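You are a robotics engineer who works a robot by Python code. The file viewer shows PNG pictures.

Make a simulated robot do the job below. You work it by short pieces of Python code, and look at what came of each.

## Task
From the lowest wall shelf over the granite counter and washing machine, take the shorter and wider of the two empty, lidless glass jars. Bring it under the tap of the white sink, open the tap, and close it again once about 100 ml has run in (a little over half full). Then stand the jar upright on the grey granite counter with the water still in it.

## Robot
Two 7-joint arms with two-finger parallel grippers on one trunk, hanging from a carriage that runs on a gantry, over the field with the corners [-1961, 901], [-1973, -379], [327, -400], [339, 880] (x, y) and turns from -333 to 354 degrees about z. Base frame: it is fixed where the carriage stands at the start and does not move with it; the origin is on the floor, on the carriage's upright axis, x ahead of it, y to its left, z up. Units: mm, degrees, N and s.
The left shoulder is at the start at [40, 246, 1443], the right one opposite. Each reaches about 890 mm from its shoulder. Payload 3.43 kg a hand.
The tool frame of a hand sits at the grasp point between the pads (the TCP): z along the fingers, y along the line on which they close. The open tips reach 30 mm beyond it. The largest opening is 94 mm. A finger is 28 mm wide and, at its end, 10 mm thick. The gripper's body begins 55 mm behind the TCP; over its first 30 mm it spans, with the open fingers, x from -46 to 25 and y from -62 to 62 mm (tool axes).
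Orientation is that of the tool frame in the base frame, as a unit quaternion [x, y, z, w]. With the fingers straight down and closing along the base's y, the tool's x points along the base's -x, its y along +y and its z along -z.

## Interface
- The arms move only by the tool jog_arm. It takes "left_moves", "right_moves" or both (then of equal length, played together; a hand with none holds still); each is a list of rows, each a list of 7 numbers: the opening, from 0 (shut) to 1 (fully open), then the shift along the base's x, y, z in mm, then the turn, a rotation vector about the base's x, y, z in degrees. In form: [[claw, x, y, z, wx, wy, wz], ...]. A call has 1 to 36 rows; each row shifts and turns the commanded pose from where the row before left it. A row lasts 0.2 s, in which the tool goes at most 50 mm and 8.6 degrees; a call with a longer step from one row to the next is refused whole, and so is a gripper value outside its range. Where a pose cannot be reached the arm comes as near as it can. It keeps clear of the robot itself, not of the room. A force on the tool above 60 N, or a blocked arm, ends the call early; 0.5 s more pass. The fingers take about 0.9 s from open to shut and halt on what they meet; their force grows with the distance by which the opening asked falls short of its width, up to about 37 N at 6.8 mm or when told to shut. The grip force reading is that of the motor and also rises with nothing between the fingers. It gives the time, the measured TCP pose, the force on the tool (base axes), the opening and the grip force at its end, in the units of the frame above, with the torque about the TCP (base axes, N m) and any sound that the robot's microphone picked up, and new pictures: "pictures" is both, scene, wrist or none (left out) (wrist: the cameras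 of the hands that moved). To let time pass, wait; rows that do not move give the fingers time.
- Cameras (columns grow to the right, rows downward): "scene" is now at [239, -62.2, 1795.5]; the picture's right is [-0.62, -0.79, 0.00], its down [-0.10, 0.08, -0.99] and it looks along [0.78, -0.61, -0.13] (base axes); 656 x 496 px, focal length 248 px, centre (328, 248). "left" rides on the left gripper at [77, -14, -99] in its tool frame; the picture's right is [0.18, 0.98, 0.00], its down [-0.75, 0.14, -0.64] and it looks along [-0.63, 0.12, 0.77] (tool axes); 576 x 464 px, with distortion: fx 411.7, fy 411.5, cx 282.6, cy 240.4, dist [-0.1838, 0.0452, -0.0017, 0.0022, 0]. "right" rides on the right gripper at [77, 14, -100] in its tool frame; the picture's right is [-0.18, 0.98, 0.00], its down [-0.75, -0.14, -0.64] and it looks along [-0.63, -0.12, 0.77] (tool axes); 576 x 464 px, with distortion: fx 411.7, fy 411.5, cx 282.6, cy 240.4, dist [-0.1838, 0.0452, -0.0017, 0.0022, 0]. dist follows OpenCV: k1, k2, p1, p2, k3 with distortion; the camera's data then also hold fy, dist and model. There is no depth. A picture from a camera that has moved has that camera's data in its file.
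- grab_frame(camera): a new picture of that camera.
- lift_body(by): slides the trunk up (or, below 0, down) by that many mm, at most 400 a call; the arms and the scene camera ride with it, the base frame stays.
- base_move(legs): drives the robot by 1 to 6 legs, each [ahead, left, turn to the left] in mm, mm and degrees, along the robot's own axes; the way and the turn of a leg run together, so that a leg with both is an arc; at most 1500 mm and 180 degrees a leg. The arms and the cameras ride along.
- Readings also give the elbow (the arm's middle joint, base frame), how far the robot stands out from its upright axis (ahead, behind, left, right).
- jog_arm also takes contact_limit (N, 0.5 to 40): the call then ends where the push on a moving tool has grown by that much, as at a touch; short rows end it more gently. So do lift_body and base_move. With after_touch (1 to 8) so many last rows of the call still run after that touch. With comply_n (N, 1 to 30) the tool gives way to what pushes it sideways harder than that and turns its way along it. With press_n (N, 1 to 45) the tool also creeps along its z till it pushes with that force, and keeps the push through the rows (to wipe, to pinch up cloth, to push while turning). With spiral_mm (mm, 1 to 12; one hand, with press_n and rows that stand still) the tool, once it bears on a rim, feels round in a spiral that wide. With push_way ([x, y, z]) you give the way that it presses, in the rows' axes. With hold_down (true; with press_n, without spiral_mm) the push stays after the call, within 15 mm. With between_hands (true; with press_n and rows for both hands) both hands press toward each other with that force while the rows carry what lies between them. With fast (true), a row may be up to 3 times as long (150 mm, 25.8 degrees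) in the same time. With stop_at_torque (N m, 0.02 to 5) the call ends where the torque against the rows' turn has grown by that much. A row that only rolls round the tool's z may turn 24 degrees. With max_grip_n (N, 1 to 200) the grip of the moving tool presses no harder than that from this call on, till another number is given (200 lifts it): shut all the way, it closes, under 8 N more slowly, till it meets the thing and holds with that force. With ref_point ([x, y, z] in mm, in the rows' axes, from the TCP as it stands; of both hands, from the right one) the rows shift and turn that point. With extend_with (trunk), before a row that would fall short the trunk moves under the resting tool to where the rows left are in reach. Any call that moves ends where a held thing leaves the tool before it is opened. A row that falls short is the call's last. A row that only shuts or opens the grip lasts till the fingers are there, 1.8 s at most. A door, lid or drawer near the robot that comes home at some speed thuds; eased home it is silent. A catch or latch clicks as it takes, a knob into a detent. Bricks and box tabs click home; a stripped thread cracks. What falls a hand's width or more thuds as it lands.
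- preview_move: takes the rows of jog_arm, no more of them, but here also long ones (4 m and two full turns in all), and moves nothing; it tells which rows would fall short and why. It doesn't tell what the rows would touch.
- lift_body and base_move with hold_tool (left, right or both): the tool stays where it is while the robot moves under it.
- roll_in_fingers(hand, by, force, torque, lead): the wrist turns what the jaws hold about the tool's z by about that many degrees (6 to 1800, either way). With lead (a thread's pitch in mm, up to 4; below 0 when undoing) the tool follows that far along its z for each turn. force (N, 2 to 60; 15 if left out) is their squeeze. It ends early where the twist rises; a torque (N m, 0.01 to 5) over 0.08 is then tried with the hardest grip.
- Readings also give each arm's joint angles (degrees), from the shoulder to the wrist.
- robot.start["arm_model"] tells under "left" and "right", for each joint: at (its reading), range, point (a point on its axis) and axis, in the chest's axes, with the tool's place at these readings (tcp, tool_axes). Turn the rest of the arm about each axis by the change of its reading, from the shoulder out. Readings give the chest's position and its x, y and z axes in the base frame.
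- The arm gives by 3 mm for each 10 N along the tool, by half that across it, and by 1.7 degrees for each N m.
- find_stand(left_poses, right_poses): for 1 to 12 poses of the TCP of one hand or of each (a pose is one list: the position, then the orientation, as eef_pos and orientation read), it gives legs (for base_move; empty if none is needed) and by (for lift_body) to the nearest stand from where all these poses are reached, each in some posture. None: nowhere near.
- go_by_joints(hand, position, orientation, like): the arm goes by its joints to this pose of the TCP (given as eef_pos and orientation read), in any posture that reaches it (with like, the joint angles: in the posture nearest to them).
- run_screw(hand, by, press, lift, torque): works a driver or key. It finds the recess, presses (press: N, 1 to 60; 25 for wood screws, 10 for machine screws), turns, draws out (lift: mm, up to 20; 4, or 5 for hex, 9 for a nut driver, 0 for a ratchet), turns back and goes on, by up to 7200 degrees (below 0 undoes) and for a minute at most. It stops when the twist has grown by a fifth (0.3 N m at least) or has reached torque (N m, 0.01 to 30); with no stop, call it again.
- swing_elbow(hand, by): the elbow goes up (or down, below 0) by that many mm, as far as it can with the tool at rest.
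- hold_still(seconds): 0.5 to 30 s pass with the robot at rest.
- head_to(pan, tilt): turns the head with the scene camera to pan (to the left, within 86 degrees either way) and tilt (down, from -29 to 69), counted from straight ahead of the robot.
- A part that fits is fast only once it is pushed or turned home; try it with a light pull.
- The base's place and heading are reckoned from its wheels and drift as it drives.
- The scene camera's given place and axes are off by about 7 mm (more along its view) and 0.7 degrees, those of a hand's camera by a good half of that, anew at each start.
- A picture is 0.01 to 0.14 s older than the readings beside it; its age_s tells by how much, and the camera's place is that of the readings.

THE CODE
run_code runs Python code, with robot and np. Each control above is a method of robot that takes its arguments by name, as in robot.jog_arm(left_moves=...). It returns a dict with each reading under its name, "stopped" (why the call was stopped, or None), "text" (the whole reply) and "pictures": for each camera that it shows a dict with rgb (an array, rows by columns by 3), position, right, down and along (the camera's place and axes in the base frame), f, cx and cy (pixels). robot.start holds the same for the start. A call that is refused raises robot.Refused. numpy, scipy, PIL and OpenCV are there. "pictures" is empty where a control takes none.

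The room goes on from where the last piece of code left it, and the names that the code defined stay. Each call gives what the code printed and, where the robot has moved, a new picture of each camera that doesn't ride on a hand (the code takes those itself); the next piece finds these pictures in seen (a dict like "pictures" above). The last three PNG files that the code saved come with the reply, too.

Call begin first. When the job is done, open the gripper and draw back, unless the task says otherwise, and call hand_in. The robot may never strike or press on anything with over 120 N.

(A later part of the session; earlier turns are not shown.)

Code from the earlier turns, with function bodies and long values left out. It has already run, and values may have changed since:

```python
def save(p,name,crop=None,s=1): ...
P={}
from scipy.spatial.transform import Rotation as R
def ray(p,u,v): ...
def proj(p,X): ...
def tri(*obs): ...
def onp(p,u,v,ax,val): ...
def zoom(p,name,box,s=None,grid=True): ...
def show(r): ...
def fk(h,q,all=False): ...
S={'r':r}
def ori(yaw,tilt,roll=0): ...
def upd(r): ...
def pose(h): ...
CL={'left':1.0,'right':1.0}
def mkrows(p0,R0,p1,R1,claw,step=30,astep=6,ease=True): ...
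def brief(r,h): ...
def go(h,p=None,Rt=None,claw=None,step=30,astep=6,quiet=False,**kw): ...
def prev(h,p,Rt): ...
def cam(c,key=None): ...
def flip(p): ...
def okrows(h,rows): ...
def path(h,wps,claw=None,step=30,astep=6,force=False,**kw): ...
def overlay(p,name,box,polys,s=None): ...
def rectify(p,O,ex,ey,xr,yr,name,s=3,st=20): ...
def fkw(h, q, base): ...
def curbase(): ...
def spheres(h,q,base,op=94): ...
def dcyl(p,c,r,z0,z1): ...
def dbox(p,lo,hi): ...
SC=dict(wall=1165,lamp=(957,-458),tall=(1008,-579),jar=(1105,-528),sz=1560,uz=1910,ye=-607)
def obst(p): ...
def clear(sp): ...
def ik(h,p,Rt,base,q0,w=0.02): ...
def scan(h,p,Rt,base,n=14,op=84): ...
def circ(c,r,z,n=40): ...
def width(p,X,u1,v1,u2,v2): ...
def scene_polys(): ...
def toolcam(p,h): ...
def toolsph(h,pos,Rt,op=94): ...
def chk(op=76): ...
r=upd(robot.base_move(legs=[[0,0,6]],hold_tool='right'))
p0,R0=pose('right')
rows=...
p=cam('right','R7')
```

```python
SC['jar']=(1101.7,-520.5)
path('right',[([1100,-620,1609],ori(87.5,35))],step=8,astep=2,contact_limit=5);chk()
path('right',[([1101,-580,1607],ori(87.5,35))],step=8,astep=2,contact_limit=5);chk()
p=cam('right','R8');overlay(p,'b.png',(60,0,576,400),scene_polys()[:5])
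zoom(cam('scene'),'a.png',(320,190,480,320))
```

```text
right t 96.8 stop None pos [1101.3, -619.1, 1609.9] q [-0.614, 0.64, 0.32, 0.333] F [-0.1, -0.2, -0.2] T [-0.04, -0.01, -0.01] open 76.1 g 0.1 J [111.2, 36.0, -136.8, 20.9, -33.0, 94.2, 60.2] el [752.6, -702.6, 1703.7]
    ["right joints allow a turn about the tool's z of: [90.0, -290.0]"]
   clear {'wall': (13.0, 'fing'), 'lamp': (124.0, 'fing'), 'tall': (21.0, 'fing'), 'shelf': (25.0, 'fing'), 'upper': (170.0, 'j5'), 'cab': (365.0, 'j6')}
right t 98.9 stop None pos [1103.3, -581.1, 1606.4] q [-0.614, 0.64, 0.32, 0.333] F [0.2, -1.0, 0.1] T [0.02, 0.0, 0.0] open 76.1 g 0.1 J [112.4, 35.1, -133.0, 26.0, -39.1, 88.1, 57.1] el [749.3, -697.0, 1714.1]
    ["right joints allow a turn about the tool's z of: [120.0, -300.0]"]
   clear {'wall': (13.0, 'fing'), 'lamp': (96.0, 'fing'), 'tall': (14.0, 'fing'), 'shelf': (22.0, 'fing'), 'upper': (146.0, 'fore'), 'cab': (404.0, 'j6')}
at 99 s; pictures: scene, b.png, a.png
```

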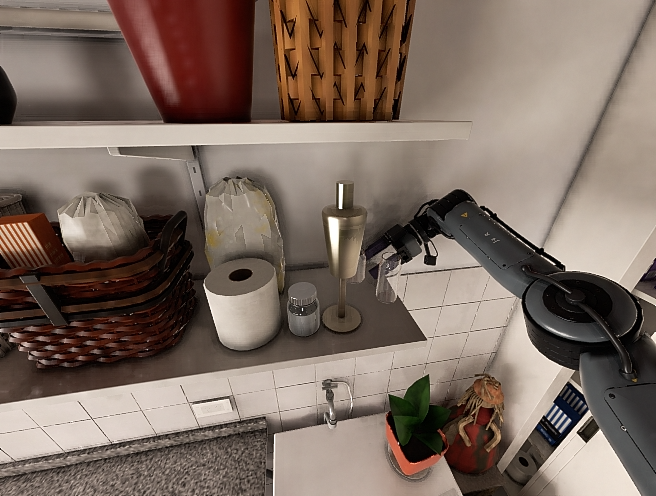

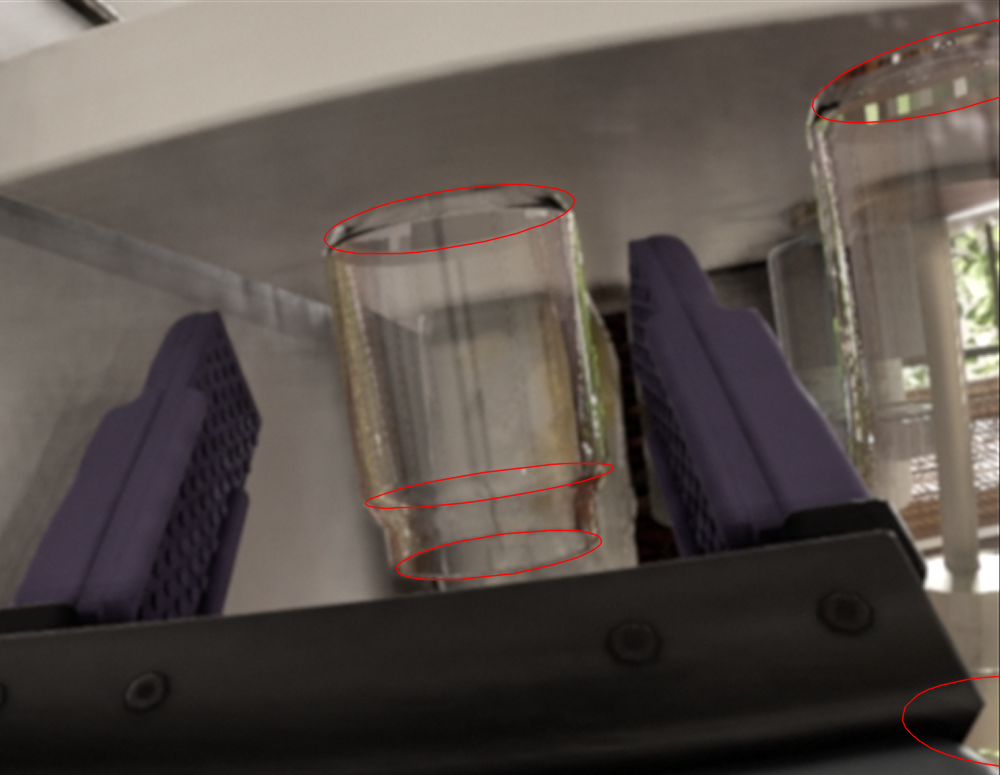

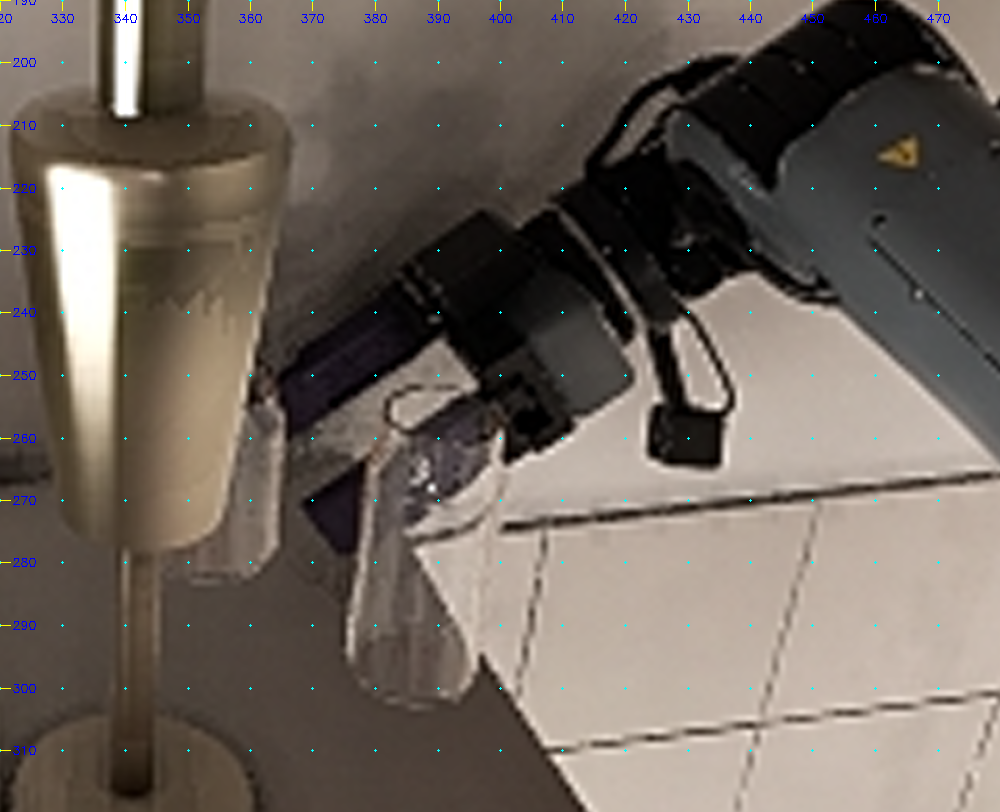

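```python
def rel(h,d,w=(0,0,0),n=None,claw=None,step=8,quiet=False,**kw):
    if claw is not None: CL[h]=claw
    n=n or max(1,int(np.ceil(max(np.linalg.norm(d)/step,np.linalg.norm(w)/3))))
    r=upd(robot.jog_arm(**{h+'_moves':[[CL[h],*(np.array(d,float)/n).tolist(),*(np.array(w,float)/n).tolist()]]*n},**kw))
    if not quiet or r['stopped']: brief(r,h)
    return r
rel('right',[-0.5,25,0],contact_limit=4);chk()
if not S['r']['stopped']: rel('right',[0,25,0],contact_limit=4);chk()
p=cam('right','R9');overlay(p,'b.png',(0,0,576,400),scene_polys()[:3])
zoom(cam('scene'),'a.png',(320,190,480,320))
```

```text
right t 100.3 stop None pos [1101.9, -555.8, 1605.9] q [-0.614, 0.64, 0.32, 0.333] F [0.1, 0.5, -0.8] T [0.0, -0.01, 0.02] open 76.1 g 0.1 J [112.8, 34.5, -129.9, 28.6, -42.2, 84.1, 56.1] el [748.2, -694.3, 1718.0]
    ["right joints allow a turn about the tool's z of: [120.0, -310.0]"]
   clear {'wall': (13.0, 'fing'), 'lamp': (81.0, 'fing'), 'tall': (12.0, 'fing'), 'shelf': (23.0, 'fing'), 'upper': (131.0, 'fore'), 'cab': (429.0, 'j6')}
right t 101.7 stop None pos [1103.3, -530.2, 1605.5] q [-0.614, 0.64, 0.32, 0.333] F [0.8, 0.2, -0.4] T [0.02, 0.02, 0.01] open 76.1 g 0.0 J [112.6, 33.6, -126.8, 30.4, -44.4, 80.5, 55.8] el [751.9, -687.9, 1721.1]
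    ["right joints allow a turn about the tool's z of: [120.0, -310.0]"]
   clear {'wall': (13.0, 'fing'), 'lamp': (68.0, 'fing'), 'tall': (11.0, 'fing'), 'shelf': (21.0, 'fing'), 'upper': (119.0, 'j5'), 'cab': (444.0, 'upper')}
at 102 s; pictures: scene, b.png, a.png
```

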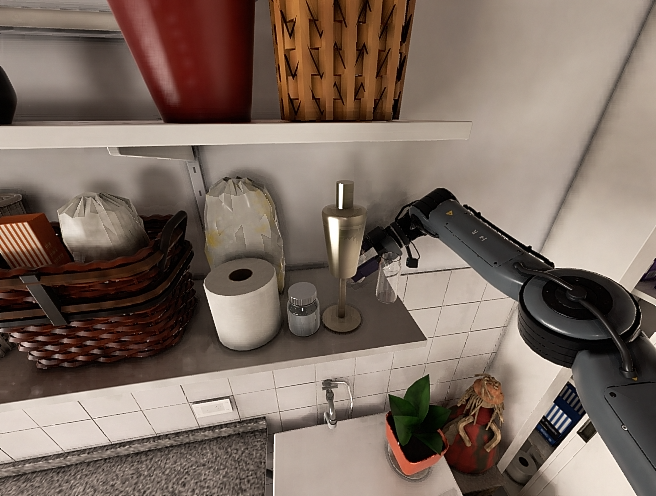

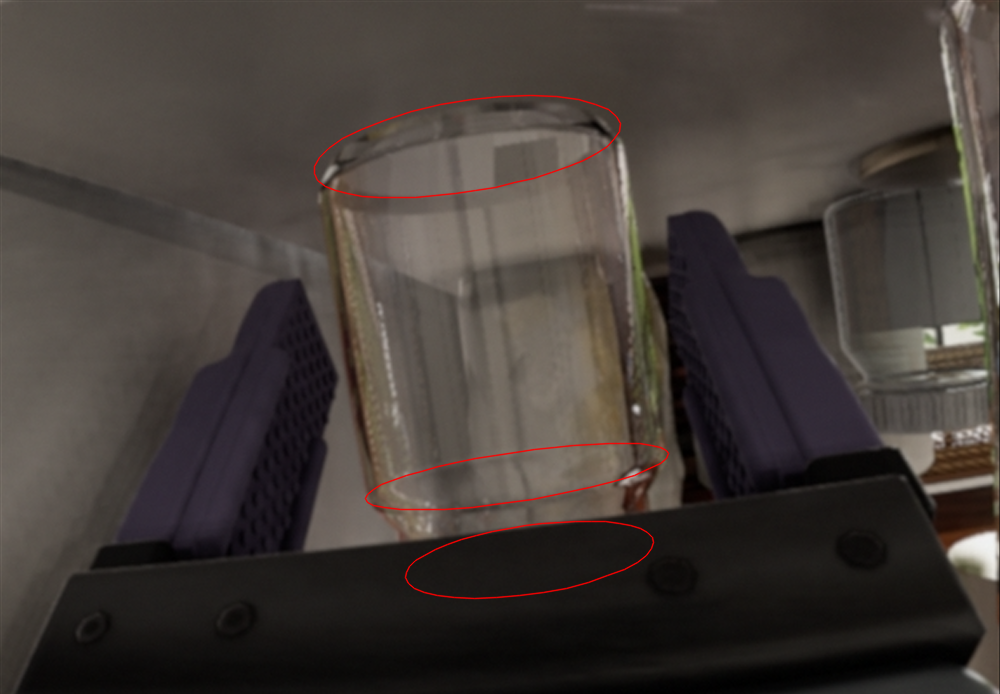

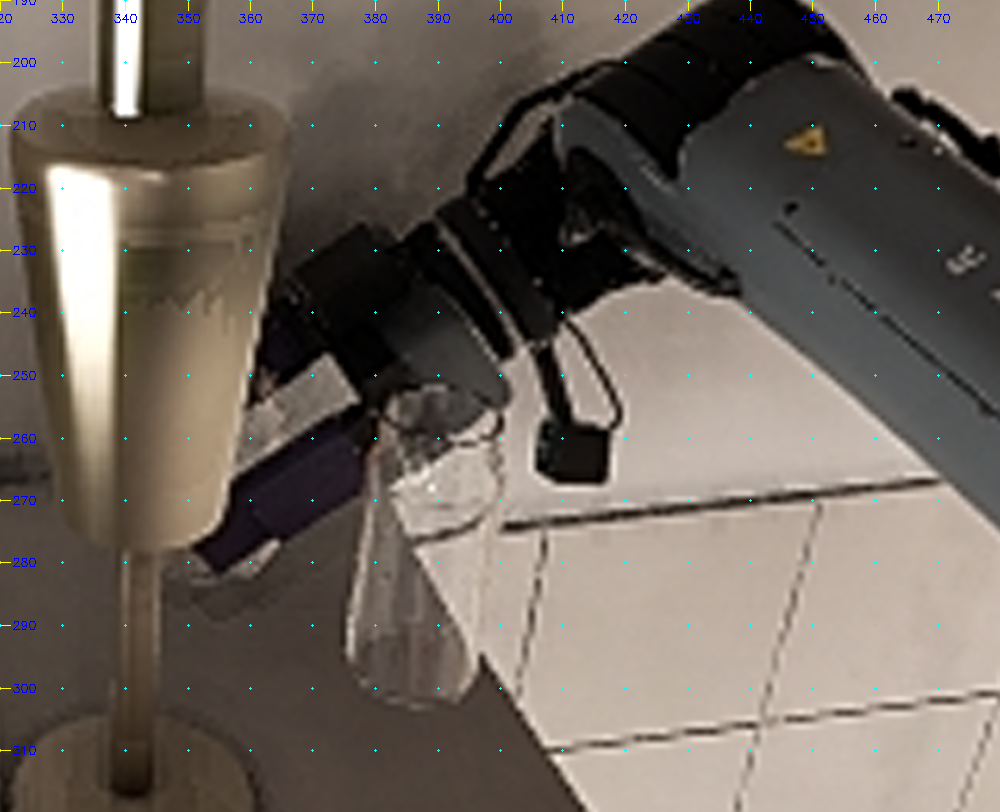

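```python
rel('right',[-1,2,0],contact_limit=4)
r=rel('right',[0,0,0],claw=0.0,max_grip_n=20)
r=upd(robot.hold_still(seconds=1));brief(r,'right')
GR=pose('right');print('jar bottom below TCP',GR[0][2]-1557)
p=cam('right','G0');save(p,'a.png',s=1.5)
if 50<r['right_opening']<64:
    rel('right',[0,0,15],step=4,contact_limit=8)
    p=cam('right','G1');save(p,'b.png',s=1.5)
```

```text
right t 102.3 stop None pos [1100.7, -527.5, 1606.6] q [-0.614, 0.64, 0.32, 0.333] F [-0.1, 0.2, -0.1] T [0.03, 0.01, -0.02] open 76.1 g 0.0 J [112.9, 33.9, -126.1, 31.5, -45.3, 79.6, 55.3] el [749.5, -689.9, 1723.1]
    ["right joints allow a turn about the tool's z of: [130.0, -310.0]"]
right t 103.7 stop None pos [1100.6, -527.6, 1606.7] q [-0.611, 0.643, 0.318, 0.334] F [0.5, 0.4, 0.1] T [0.02, 0.01, -0.03] open 63.7 g 17.5 J [113.0, 34.4, -125.3, 32.2, -46.1, 78.5, 55.1] el [748.6, -690.8, 1718.9]
    ["right joints allow a turn about the tool's z of: [130.0, -310.0]"]
right t 104.7 stop None pos [1100.6, -527.6, 1606.7] q [-0.611, 0.643, 0.318, 0.334] F [0.4, 0.5, 0.3] T [0.01, 0.03, -0.02] open 63.7 g 17.2 J [113.0, 34.4, -125.3, 32.2, -46.1, 78.5, 55.1] el [748.6, -690.8, 1718.9]
jar bottom below TCP 49.700000000000045
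right t 105.9 stop None pos [1100.0, -529.5, 1621.6] q [-0.611, 0.643, 0.318, 0.334] F [0.1, -0.2, -1.2] T [-0.03, -0.01, -0.03] open 63.7 g 17.3 J [114.4, 33.4, -127.1, 30.8, -45.6, 80.4, 56.4] el [747.4, -686.2, 1727.0]
    ["right joints allow a turn about the tool's z of: [120.0, -310.0]"]
at 106 s; pictures: scene, a.png, b.png
```

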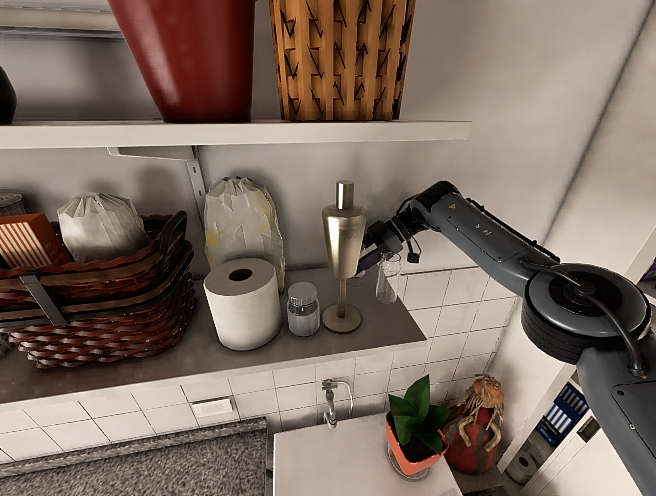

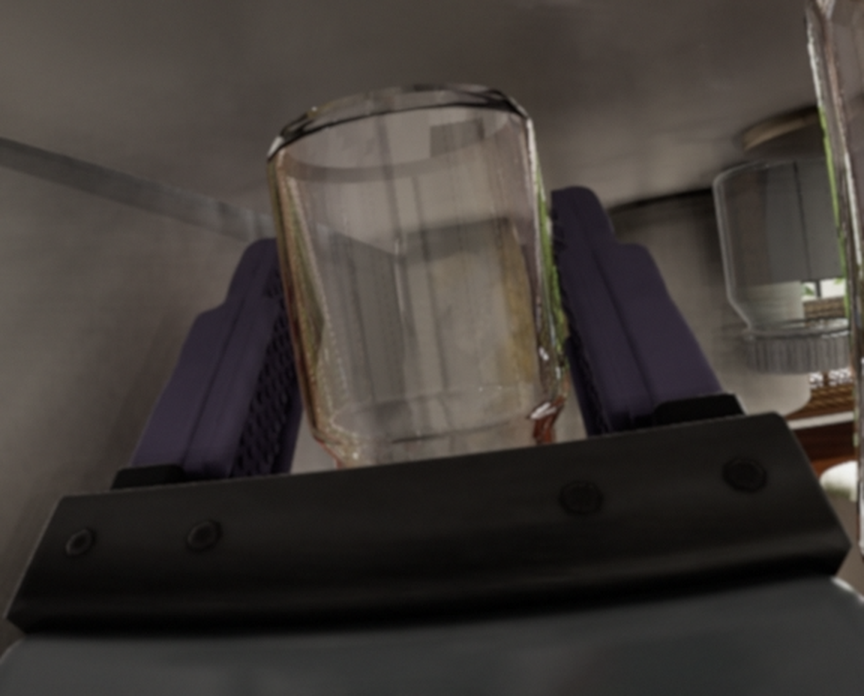

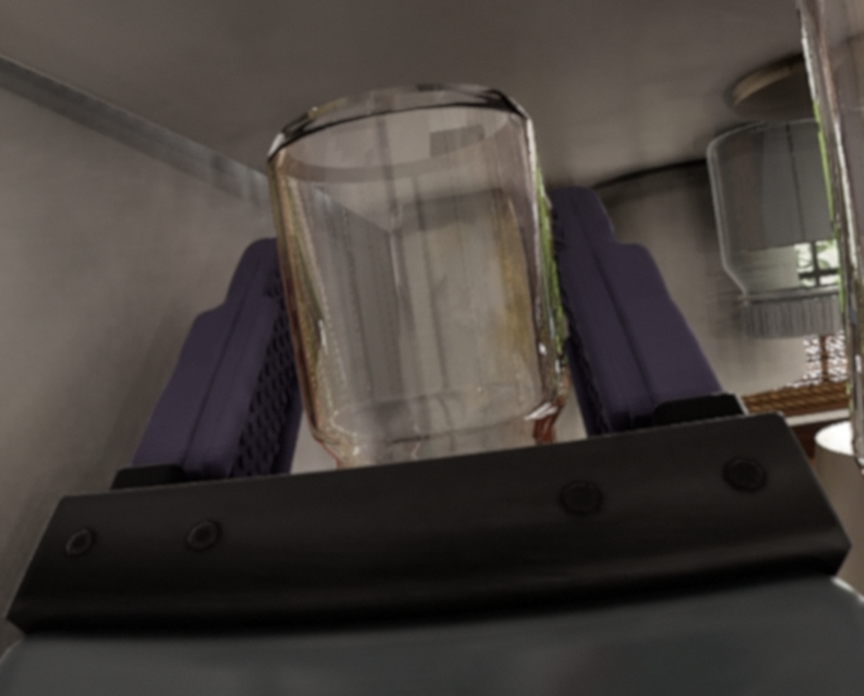

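```python
r=rel('right',[0,-60,0],contact_limit=4);chk(64)
if not r['stopped']:
    r=rel('right',[-5,-68,0],contact_limit=4);chk(64)
save(cam('right','G2'),'a.png',s=1.5)
```

```text
right t 108.8 stop None pos [1101.7, -589.7, 1622.3] q [-0.611, 0.643, 0.316, 0.335] F [0.4, 0.5, -1.5] T [-0.02, 0.02, 0.04] open 63.7 g 17.3 J [114.0, 35.3, -134.7, 25.4, -38.4, 89.5, 58.5] el [747.0, -698.6, 1720.4]
    ["right joints allow a turn about the tool's z of: [120.0, -300.0]"]
   clear {'wall': (19.0, 'body'), 'lamp': (111.0, 'fing'), 'tall': (20.0, 'fing'), 'shelf': (38.0, 'fing'), 'upper': (139.0, 'j5'), 'cab': (395.0, 'j6')}
right t 111.9 stop None pos [1096.1, -657.4, 1622.3] q [-0.611, 0.643, 0.317, 0.334] F [0.4, 0.1, -0.9] T [0.02, 0.03, -0.01] open 63.7 g 17.3 J [112.7, 39.1, -139.4, 20.2, -24.8, 97.5, 66.8] el [744.2, -719.6, 1704.3]
    ["right joints allow a turn about the tool's z of: [80.0, -270.0]"]
   clear {'wall': (24.0, 'body'), 'lamp': (158.0, 'fing'), 'tall': (45.0, 'fing'), 'shelf': (50.0, 'fing'), 'upper': (191.0, 'fore'), 'cab': (326.0, 'j6')}
at 112 s; pictures: scene, a.png
```

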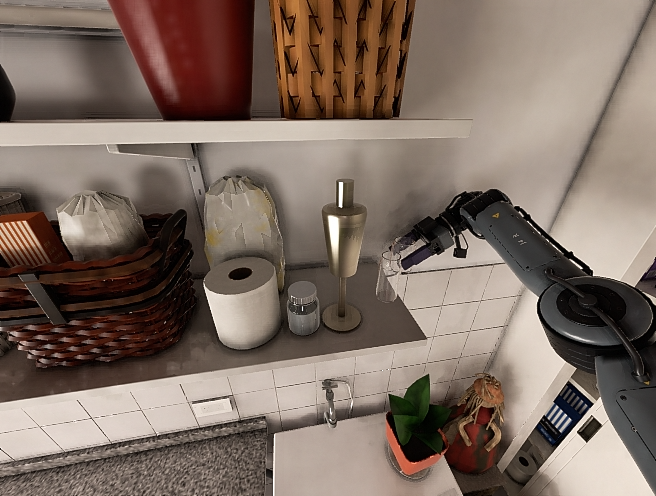

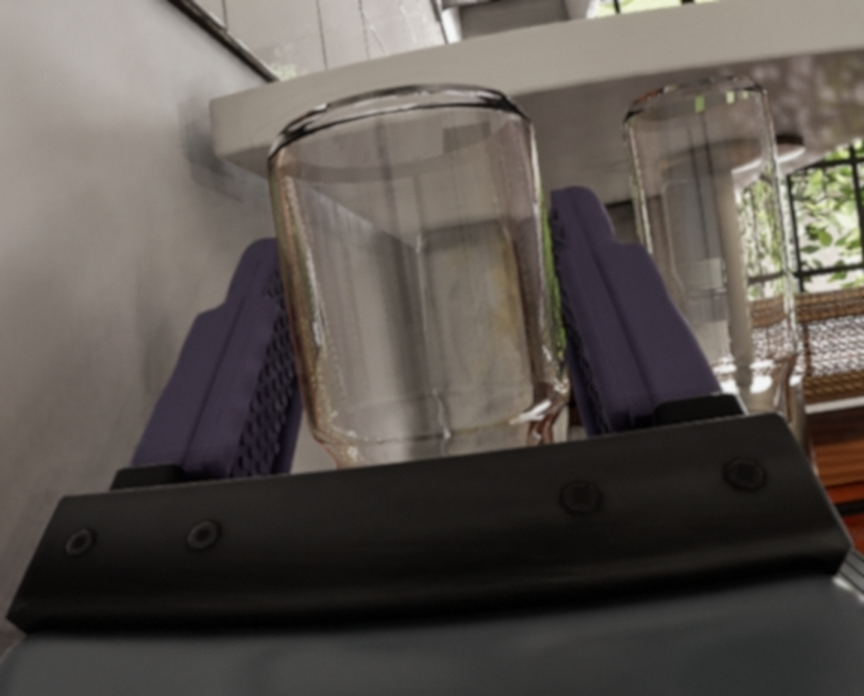

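```python
ok=path('right',[([1055,-705,1630],ori(78,35)),([945,-730,1630],ori(50,35))],step=20,astep=4)
def drive(dx,dy,dh=0,**kw):
    h=np.radians(S['r']['robot x, y, heading'][2]);legs=[]
    if abs(dx)+abs(dy)>0: legs.append([dx*np.cos(h)+dy*np.sin(h),-dx*np.sin(h)+dy*np.cos(h),0])
    if dh: legs.append([0,0,dh])
    r=upd(robot.base_move(legs=[[float(x) for x in l] for l in legs],**kw));show(r);return r
if ok: drive(-280,60)
zoom(cam('scene','after'),'a.png',(260,150,460,330),grid=False)
```

```text
right t 113.5 stop None pos [1053.9, -705.5, 1629.9] q [-0.559, 0.687, 0.296, 0.358] F [-0.5, 0.1, -0.5] T [0.02, -0.02, -0.02] open 63.7 g 17.3 J [131.2, 53.1, -142.4, 45.9, -45.6, 79.9, 54.7] el [684.2, -808.3, 1745.9]
    ["right joints allow a turn about the tool's z of: [140.0, -230.0]"]
right t 116.0 stop None pos [946.4, -729.0, 1631.0] q [-0.375, 0.804, 0.191, 0.42] F [0.5, 0.0, -1.4] T [0.01, -0.03, -0.02] open 63.7 g 17.2 J [147.0, 91.6, -114.0, 95.6, -71.0, 23.9, 73.7] el [554.9, -930.6, 1633.5]
    ["right joints allow a turn about the tool's z of: [90.0, -240.0]"]
stopped None; time_s 118.1; left_eef_pos [405.3, 53.0, 1240.4]; left_orientation [-0.157, 0.978, 0.021, 0.138]; left_contact_force [-0.1, -0.2, -0.2]; left_opening 93.7; left_gripper_force 0.1; left_joint angles [0.2, -4.9, 6.4, 117.7, -14.2, -101.7, 7.2]; left_elbow [49.2, -89.3, 1284.2]; right_eef_pos [669.5, -662.7, 1629.8]; right_orientation [-0.378, 0.803, 0.192, 0.419]; right_contact_force [0.6, 0.0, -0.8]; right_opening 63.7; right_gripper_force 17.4; right_joint angles [147.0, 91.5, -114.1, 95.5, -70.9, 24.0, 73.6]; right_elbow [281.3, -863.9, 1631.0]; robot x, y, heading [46.6, -324.2, 17.6]; chest position [45.5, -323.6, 1623.3]; stands out [543.0, 94.0, 313.0, 648.0];
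at 118 s; pictures: scene, a.png
```

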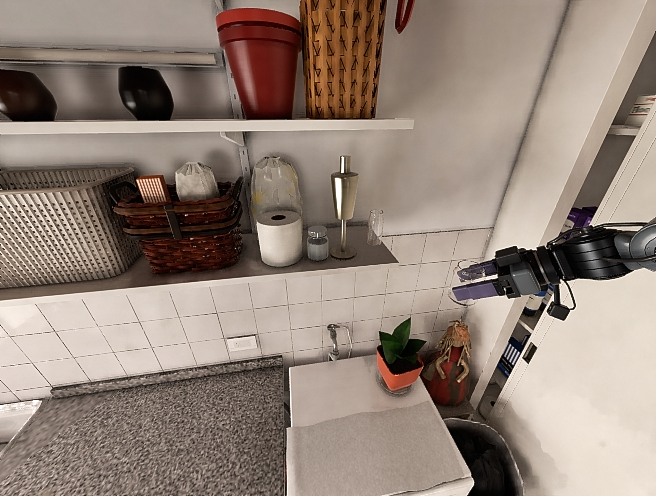

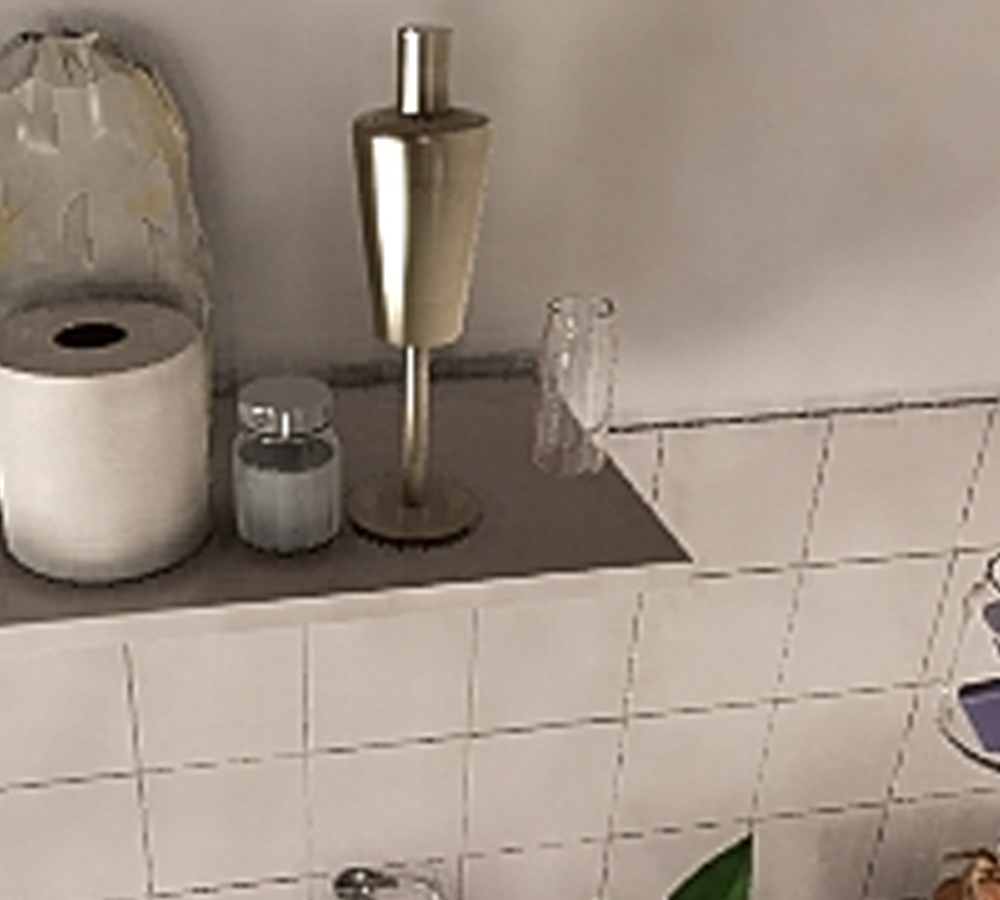

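```python
BAR=np.array([1131,1091.5,1096.]);SP=np.array([1074.3,1092.3,997.])
def Lpose(yaw,tilt,back=14):
    Rt=ori(yaw,tilt);return BAR-Rt.apply([0,0,back]),Rt
def pairclear(A,B):
    a=np.array([s[1] for s in A]);b=np.array([s[1] for s in B]);d=np.linalg.norm(a[:,None]-b[None],axis=2)-np.array([s[2] for s in A])[:,None]-np.array([s[2] for s in B])[None]
    i,j=np.unravel_index(d.argmin(),d.shape);return round(d.min()),A[i][0],B[j][0]
for hd,cz in((0,1220),(5,1220),(5,1280),(8,1250),(10,1300)):
    base=[333,865,cz,hd];print('==',hd,cz)
    for yw in(25,35):
        q,e=ik('right',SP+[-8*np.cos(np.radians(yw)),-8*np.sin(np.radians(yw)),-80],ori(yw,35),base,np.array([45,-10,0,50,0,-40,0.]),0.02)
        print(' R',yw,round(e,1),q.round(0),fkw('right',q,base)[2][3])
    RS=spheres('right',q,base,64);q=np.array([60,0,0,60,0,-80,0.])
    for yw in(0,30,60,80):
        q,e=ik('left',*Lpose(yw,45),base,q,0.02);LS=spheres('left',q,base,57)
        print(' L',yw,round(e,1),q.round(0),fkw('left',q,base)[2][3],pairclear(LS,RS),'wall',round(min(1188-s[1][0]-s[2] for s in LS)))
```

```text
== 0 1220
 R 25 17.9 [ 67. -21. -71.  26. -14. -29.  68.] [ 658.2  767.8 1109.5]
 R 35 14.0 [ 68. -21. -67.  22. -19. -19.  60.] [ 661.   767.1 1116.2]
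 L 0 0.0 [ 57.  -1.  -2.  68.   1. -80.   1.] [ 672.9 1105.6 1059.5] (68, 'cam', 'j6') wall 37
 L 30 0.0 [ 65.   5. -32.  57.  23. -85.  26.] [ 692.4 1123.  1103.6] (49, 'cam', 'j6') wall 22
 L 60 0.1 [ 85.  -8. -43.  14.  10. -85.  67.] [ 706.6 1044.6 1215.8] (72, 'fore', 'j5') wall 15
 L 80 40.1 [ 88.  -9. -45.  10.   0. -93.  91.] [ 705.1 1037.9 1229.2] (82, 'fore', 'j5') wall 47
== 5 1220
 R 25 0.1 [ 58. -21. -42.  29.   1. -36.  31.] [ 654.9  787.5 1075.7]
 R 35 0.0 [ 55. -21. -27.  32.  -6. -33.  13.] [ 653.1  781.1 1065.7]
 L 0 0.0 [ 60.  -5.  -5.  61.   1. -76.   2.] [ 661.6 1106.6 1080.6] (68, 'cam', 'j6') wall 37
 L 30 0.0 [ 69.  -4. -31.  47.  24. -80.  24.] [ 678.4 1104.  1126.6] (49, 'cam', 'j6') wall 22
 L 60 17.0 [ 88. -13. -44.  10.   0. -81.  76.] [ 684.4 1044.9 1229. ] (77, 'cam', 'j6') wall 29
 L 80 58.2 [ 88. -14. -46.  10.  -0. -91.  91.] [ 683.7 1041.5 1228.9] (81, 'fing', 'box') wall 61
== 5 1280
 R 25 11.0 [ 62. -21. -67.  17.  -7. -24.  60.] [ 657.1  795.  1149. ]
 R 35 8.2 [ 62. -21. -50.  14. -10. -18.  38.] [ 661.1  790.8 1151.7]
 L 0 0.0 [ 55.  -5.  -5.  60.   1. -71.   1.] [ 647.7 1106.7 1113. ] (68, 'cam', 'j6') wall 37
 L 30 0.0 [ 64.  -5. -31.  45.  28. -74.  22.] [ 669.1 1097.9 1159.4] (47, 'cam', 'j6') wall 22
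 L 60 17.7 [ 83. -13. -46.  10.   0. -78.  79.] [ 684.  1045.1 1260.6] (78, 'cam', 'j6') wall 29
 L 80 58.9 [ 83. -13. -47.  10.  -0. -88.  94.] [ 683.4 1041.9 1262.1] (87, 'fing', 'box') wall 61
== 8 1250
 R 25 0.0 [ 52. -21. -31.  31.   8. -33.  16.] [ 647.9  798.4 1082.1]
 R 35 0.0 [ 50. -21. -18.  34.  -0. -32.   1.] [ 646.1  791.7 1073.2]
 L 0 0.0 [ 60.  -8.  -6.  55.   1. -71.   2.] [ 648.6 1106.6 1110.6] (65, 'cam', 'j6') wall 37
 L 30 0.0 [ 70.  -9. -30.  39.  26. -73.  22.] [ 665.7 1089.3 1160.9] (52, 'cam', 'j6') wall 22
 L 60 27.7 [ 85. -16. -45.  10.   0. -78.  77.] [ 671.7 1046.8 1244.6] (72, 'cam', 'j6') wall 37
 L 80 68.8 [ 85. -16. -46.  10.  -0. -88.  92.] [ 671.  1043.3 1245.4] (79, 'fing', 'box') wall 69
== 10 1300
 R 25 0.1 [ 55. -21. -34.  18.   7. -24.  23.] [ 657.   811.9 1145.3]
 R 35 0.0 [ 52. -21. -13.  24.   1. -23.  -2.] [ 654.6  800.4 1129.2]
 L 0 0.0 [ 58. -10.  -8.  50.   1. -64.   1.] [ 635.6 1106.  1151.5] (64, 'cam', 'j6') wall 37
 L 30 0.0 [ 69. -14. -28.  30.  26. -64.  22.] [ 655.4 1074.8 1210.4] (53, 'cam', 'j6') wall 22
 L 60 37.0 [ 81. -17. -47.  10.   0. -74.  80.] [ 662.1 1048.3 1271.4] (67, 'cam', 'j6') wall 45
 L 80 77.8 [ 81. -18. -48.  10.  -0. -85.  94.] [ 661.6 1044.8 1273.6] (78, 'cam', 'j6') wall 77
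at 118 s; pictures: none, as the robot has not moved
```

```python
drive(-120,200,-12.5)
b=curbase();print(b)
tgt=np.array(b[:3])+R.from_euler('z',b[3],degrees=True).apply([600,-230,-260])
Rt=ori(b[3]+20,35)
q,e=ik('right',tgt,Rt,b,np.array([30,0,0,100,0,-60,0.]));print(tgt,q,e)
prev('right',tgt,Rt)
```

```text
stopped None; time_s 120.7; left_eef_pos [358.3, 166.1, 1240.5]; left_orientation [-0.047, 0.989, 0.005, 0.14]; left_contact_force [0.7, 0.5, 0.2]; left_opening 93.7; left_gripper_force 0.1; left_joint angles [0.2, -4.8, 6.4, 117.7, -14.2, -101.7, 7.2]; left_elbow [-17.8, 106.6, 1286.8]; right_eef_pos [460.0, -589.6, 1631.1]; right_orientation [-0.287, 0.84, 0.144, 0.438]; right_contact_force [-0.1, -1.0, -1.0]; right_opening 63.7; right_gripper_force 17.6; right_joint angles [147.0, 91.5, -114.1, 95.5, -70.9, 23.9, 73.6]; right_elbow [34.7, -699.9, 1632.7]; robot x, y, heading [-75.8, -123.4, 4.8]; chest position [-75.1, -120.7, 1623.7]; stands out [543.0, 94.0, 313.0, 648.0]; 
[-75.1, -120.7, 1623.7, np.float64(4.824067706955685)]
[ 542.1 -299.4 1363.7] [ 23.8 -21.   36.1 107.9 -65.2 -74.1  10. ] 0.04561836851910334
every row is in reach
at 121 s; pictures: scene
```

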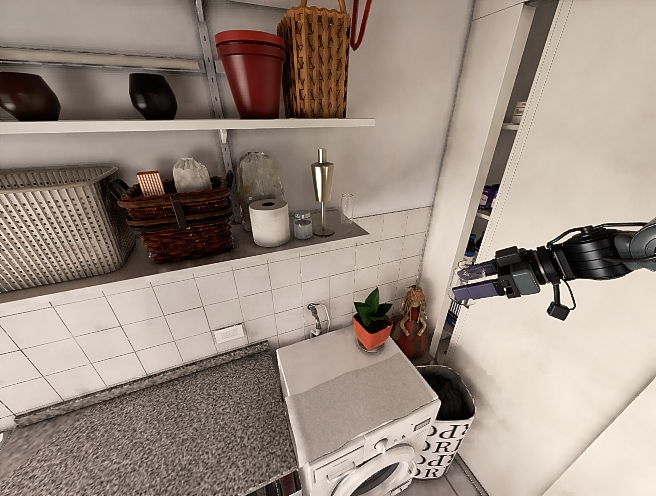

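```python
def body(v): 
    b=curbase();return np.array(b[:3])+R.from_euler('z',b[3],degrees=True).apply(v)
path('right',[(body([680,-200,-240]),ori(b[3]+20,35))],step=25,astep=4)
path('left',[(body([640,240,-130]),ori(b[3]-5,45))],step=25,astep=5)
```

```text
right t 125.3 stop None pos [619.6, -261.0, 1382.8] q [-0.192, 0.866, 0.099, 0.451] F [0.9, -0.5, -1.2] T [0.03, 0.05, 0.02] open 63.7 g 17.5 J [100.2, 45.3, -120.5, 96.5, -16.6, -21.5, 112.1] el [260.5, -564.6, 1656.9]
    ["right joints allow a turn about the tool's z of: [70.0, -300.0]"]
NOT RUN [ 542.6  172.4 1495.5] left hand would fall short: row 1, 2, 3, 4, 5, 6, 7 (row 1: the arm would meet the robot's body; short by 21.0 mm and 2.0 degrees; another posture of the arm reaches the last pose; with extend_with the robot looks for a place from which the rows are in reach)
at 125 s; pictures: scene
```

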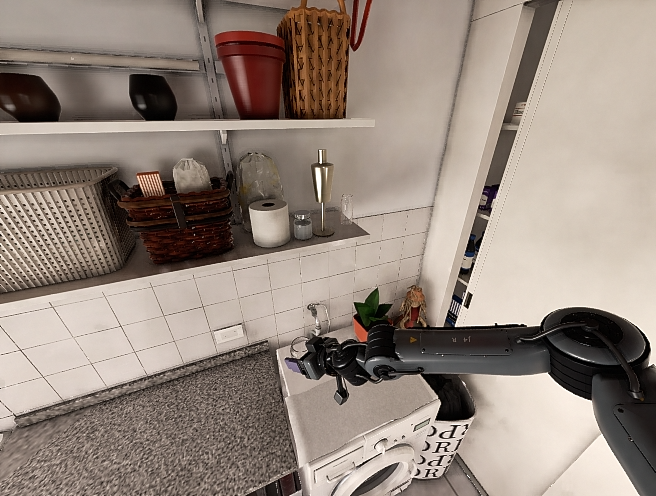

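```python
path('left',[(body([600,246,-390]),ori(b[3]-3,48)),(body([700,246,-200]),ori(b[3]-5,42))],step=25,astep=5)
for hd,cz in((2,1230),(5,1230)):
    base=[333,865,cz,hd];print('==',hd,cz)
    LSs=[];q=np.array([60,0,0,60,0,-80,0.])
    for yw in(0,25,50):
        q,e=ik('left',*Lpose(yw,42),base,q,0.02);LSs.append(spheres('left',q,base,57));print(' L',yw,round(e,1),q.round(0))
    for yw in(35,45):
      for q0 in([45,-10,0,50,0,-40,0.],[70,0,-70,50,-30,-30,70],[90,10,-110,50,-30,-10,100]):
        q,e=ik('right',SP+[-8*np.cos(np.radians(yw)),-8*np.sin(np.radians(yw)),-80],ori(yw,35),base,np.array(q0,float),0.02)
        RS=spheres('right',q,base,64)
        print(' R',yw,round(e,1),q.round(0),fkw('right',q,base)[2][3],[pairclear(L,RS) for L in LSs])
```

```text
left t 127.4 stop None pos [504.0, 176.5, 1236.8] q [-0.018, 0.933, 0.005, 0.359] F [-0.5, -1.1, -0.3] T [0.0, -0.01, -0.04] open 93.7 g 0.0 J [8.9, 2.0, 1.9, 99.2, -11.7, -65.8, 8.2] el [24.8, 149.6, 1296.9]
    ["left joints allow a turn about the tool's z of: [310.0, -50.0]"]
left t 129.9 stop None pos [601.6, 182.3, 1427.1] q [0.003, 0.915, 0.0, 0.404] F [0.9, 0.5, -0.1] T [-0.01, 0.0, -0.02] open 93.7 g 0.1 J [34.2, -2.6, 7.6, 93.4, -17.3, -79.9, 5.6] el [161.6, 135.9, 1360.1]
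    ["left joints allow a turn about the tool's z of: [280.0, -160.0]"]
== 2 1230
 L 0 0.0 [ 55.  -2.  -4.  68.   1. -75.   1.]
 L 25 0.0 [ 62.   3. -30.  59.  24. -80.  21.]
 L 50 0.0 [ 77.  -5. -45.  30.  30. -84.  43.]
 R 35 7.0 [ 66. -21. -60.  19. -16. -20.  52.] [ 663.2  776.9 1121. ] [(60, 'cam', 'j6'), (37, 'cam', 'j6'), (43, 'fore', 'j5')]
 R 35 7.0 [ 67. -21. -61.  19. -17. -20.  53.] [ 663.5  777.3 1122.3] [(59, 'cam', 'j6'), (36, 'cam', 'j6'), (42, 'fore', 'j5')]
 R 35 7.0 [ 67. -21. -62.  19. -17. -19.  54.] [ 663.7  777.5 1123.1] [(59, 'cam', 'j6'), (36, 'cam', 'j6'), (42, 'fore', 'j5')]
 R 45 8.9 [  78.  -21. -121.   18.  -13.    9.  109.] [ 672.4  777.  1148.8] [(64, 'cam', 'j6'), (34, 'cam', 'j6'), (48, 'fore', 'j5')]
 R 45 8.9 [  78.  -21. -122.   19.  -13.    9.  110.] [ 672.6  776.8 1149.2] [(64, 'cam', 'j6'), (34, 'cam', 'j6'), (48, 'fore', 'j5')]
 R 45 8.9 [  78.  -21. -122.   19.  -13.    9.  110.] [ 672.8  776.6 1149.4] [(64, 'cam', 'j6'), (34, 'cam', 'j6'), (48, 'fore', 'j5')]
== 5 1230
 L 0 0.0 [ 57.  -5.  -5.  63.   1. -73.   2.]
 L 25 0.0 [ 65.  -2. -30.  53.  24. -76.  19.]
 L 50 0.0 [ 81. -12. -43.  19.  21. -78.  50.]
 R 35 0.0 [ 56. -21. -29.  29.  -6. -31.  16.] [ 655.1  781.5 1079.5] [(62, 'cam', 'j6'), (40, 'cam', 'j6'), (67, 'cam', 'j6')]
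 R 35 0.0 [ 68. -15. -71.  25. -19. -20.  66.] [ 682.7  766.5 1120.4] [(53, 'cam', 'j6'), (32, 'cam', 'j6'), (53, 'fore', 'j5')]
 R 35 0.0 [  77.  -17. -107.   25.  -20.   -8.  103.] [ 687.8  775.6 1150.2] [(48, 'cam', 'j6'), (33, 'cam', 'j6'), (49, 'j5', 'j5')]
 R 45 0.0 [ 59. -21. -18.  22. -16. -28.   4.] [ 666.4  777.9 1096.8] [(69, 'cam', 'j6'), (42, 'cam', 'j6'), (53, 'cam', 'j6')]
 R 45 0.1 [ 71. -18. -74.  15. -24.  -4.  63.] [ 681.6  780.8 1138.5] [(65, 'cam', 'j6'), (30, 'cam', 'j6'), (47, 'cam', 'j6')]
 R 45 0.0 [  77.  -16. -111.   22.  -17.    5.  100.] [ 689.6  771.6 1149.4] [(60, 'cam', 'j6'), (29, 'cam', 'j6'), (51, 'cam', 'j6')]
at 130 s; pictures: scene
```

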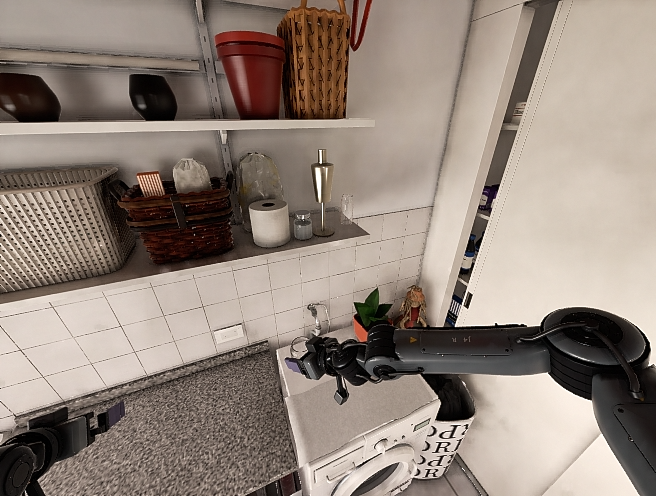

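```python
path('left',[(body([640,190,-130]),ori(b[3]-5,42))],step=25,astep=5)
r=drive(60,975)
r=upd(robot.lift_body(by=-300));show(r)
r=upd(robot.head_to(pan=10,tilt=35))
```

```text
left t 131.8 stop None pos [547.2, 123.9, 1492.9] q [0.002, 0.913, -0.002, 0.408] F [-0.2, 0.2, -0.5] T [0.01, 0.0, -0.01] open 93.7 g 0.1 J [33.1, -5.0, 0.3, 108.0, -15.3, -93.4, 10.3] el [155.4, 118.4, 1358.7]
    ["left joints allow a turn about the tool's z of: [230.0, -220.0]"]
stopped None; time_s 136.9; left_eef_pos [611.3, 1087.9, 1493.1]; left_orientation [0.006, 0.913, -0.005, 0.407]; left_contact_force [-0.5, -0.6, 0.7]; left_opening 93.7; left_gripper_force 0.1; left_joint angles [33.2, -5.1, 0.4, 108.0, -15.3, -93.3, 10.3]; left_elbow [222.7, 1082.6, 1358.0]; right_eef_pos [680.2, 702.2, 1383.8]; right_orientation [-0.188, 0.867, 0.097, 0.451]; right_contact_force [0.0, 0.3, 0.1]; right_opening 63.7; right_gripper_force 17.1; right_joint angles [100.1, 45.3, -120.5, 96.5, -16.6, -21.4, 112.1]; right_elbow [321.4, 402.6, 1656.2]; robot x, y, heading [-11.4, 848.8, 4.5]; chest position [-11.3, 850.6, 1625.6]; stands out [725.0, 94.0, 308.0, 551.0]; 
stopped None; time_s 141.1; left_eef_pos [612.6, 1088.7, 1193.5]; left_orientation [0.006, 0.913, -0.005, 0.407]; left_contact_force [-0.2, -0.3, 0.0]; left_opening 93.7; left_gripper_force 0.0; left_joint angles [33.1, -5.0, 0.2, 107.9, -15.0, -93.2, 10.2]; left_elbow [221.6, 1083.1, 1058.6]; right_eef_pos [682.3, 702.5, 1083.1]; right_orientation [-0.188, 0.867, 0.097, 0.451]; right_contact_force [-0.5, -0.1, -1.0]; right_opening 63.7; right_gripper_force 17.2; right_joint angles [100.1, 45.2, -120.7, 96.4, -16.4, -21.4, 112.1]; right_elbow [317.3, 404.9, 1356.7]; robot x, y, heading [-11.4, 849.0, 4.5]; chest position [-11.2, 849.2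, 1325.9]; stands out [725.0, 94.0, 308.0, 550.0];
at 143 s; pictures: scene
```

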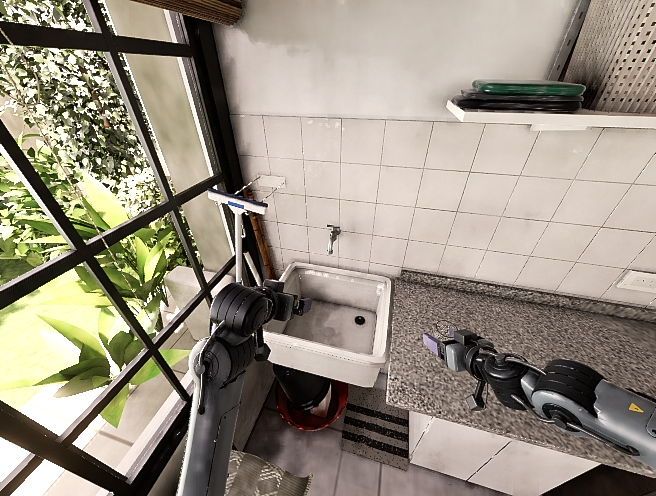

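```python
r=drive(343,18)
r=upd(robot.lift_body(by=-95));show(r)
def tap_polys():
    return [circ(SP,12.5,SP[2]),circ(SP,12.5,SP[2]+14),np.array([BAR-[0,28.5,0],BAR+[0,28.5,0]]),np.array([BAR,BAR-[0,0,50]])]
p=cam('left','L5');overlay(p,'a.png',(150,30,420,290),tap_polys())
```

```text
stopped None; time_s 145.2; left_eef_pos [951.5, 1105.1, 1193.8]; left_orientation [0.006, 0.913, -0.004, 0.407]; left_contact_force [0.1, 0.5, -1.1]; left_opening 93.7; left_gripper_force 0.1; left_joint angles [33.0, -5.0, 0.2, 107.9, -15.1, -93.1, 10.2]; left_elbow [559.8, 1100.6, 1059.7]; right_eef_pos [1021.8, 719.1, 1083.0]; right_orientation [-0.188, 0.867, 0.097, 0.451]; right_contact_force [0.7, -0.4, -2.0]; right_opening 63.7; right_gripper_force 16.7; right_joint angles [100.1, 45.2, -120.7, 96.4, -16.3, -21.4, 112.1]; right_elbow [659.7, 421.2, 1354.0]; robot x, y, heading [328.3, 866.5, 4.4]; chest position [329.4, 864.6, 1325.5]; stands out [725.0, 94.0, 308.0, 551.0]; 
stopped None; time_s 146.9; left_eef_pos [951.9, 1105.3, 1098.1]; left_orientation [0.006, 0.913, -0.004, 0.407]; left_contact_force [0.4, -0.7, -0.3]; left_opening 93.7; left_gripper_force 0.0; left_joint angles [32.7, -4.8, 0.1, 108.0, -14.6, -92.8, 9.9]; left_elbow [560.5, 1105.6, 968.6]; right_eef_pos [1021.8, 718.9, 987.6]; right_orientation [-0.189, 0.867, 0.098, 0.451]; right_contact_force [-0.4, -0.6, -1.3]; right_opening 63.7; right_gripper_force 17.2; right_joint angles [99.7, 45.2, -120.7, 96.2, -16.0, -21.5, 111.9]; right_elbow [656.4, 419.8, 1262.3]; robot x, y, heading [328.7, 866.5, 4.4]; chest position [328.7, 866.0, 1233.9]; stands out [725.0, 94.0, 308.0, 550.0];
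at 147 s; pictures: scene, a.png
```

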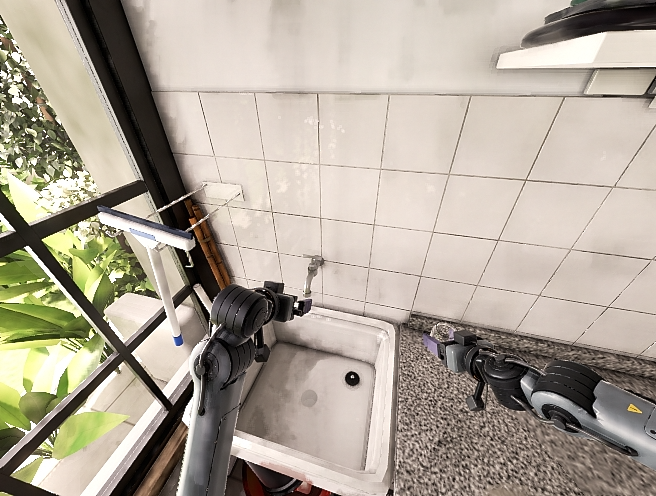

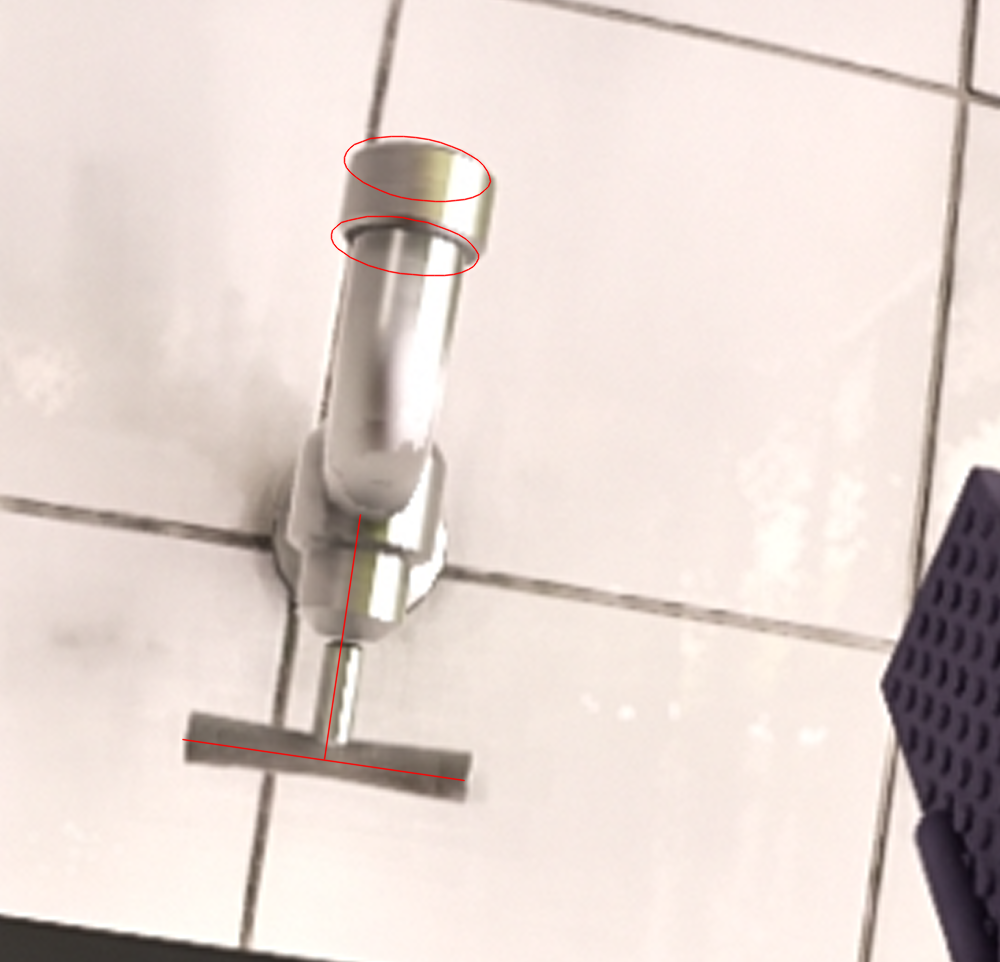

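```python
path('left',[([1020,1005,1100],ori(40,42))],step=20,astep=4)
p=cam('left','L6');overlay(p,'a.png',(150,30,420,290),tap_polys())
zoom(p,'b.png',(170,40,390,260))
zoom(P['L5'],'c.png',(170,40,390,260))
```

```text
left t 149.9 stop None pos [1020.9, 1007.1, 1101.7] q [-0.312, 0.858, 0.139, 0.383] F [-0.6, 0.5, 0.4] T [0.04, 0.01, -0.04] open 93.7 g 0.0 J [63.4, 4.8, -51.0, 73.8, 6.5, -103.1, 64.1] el [660.1, 1140.3, 1100.3]
    ["left joints allow a turn about the tool's z of: [70.0, -170.0]"]
at 150 s; pictures: scene, a.png, b.png, c.png
```

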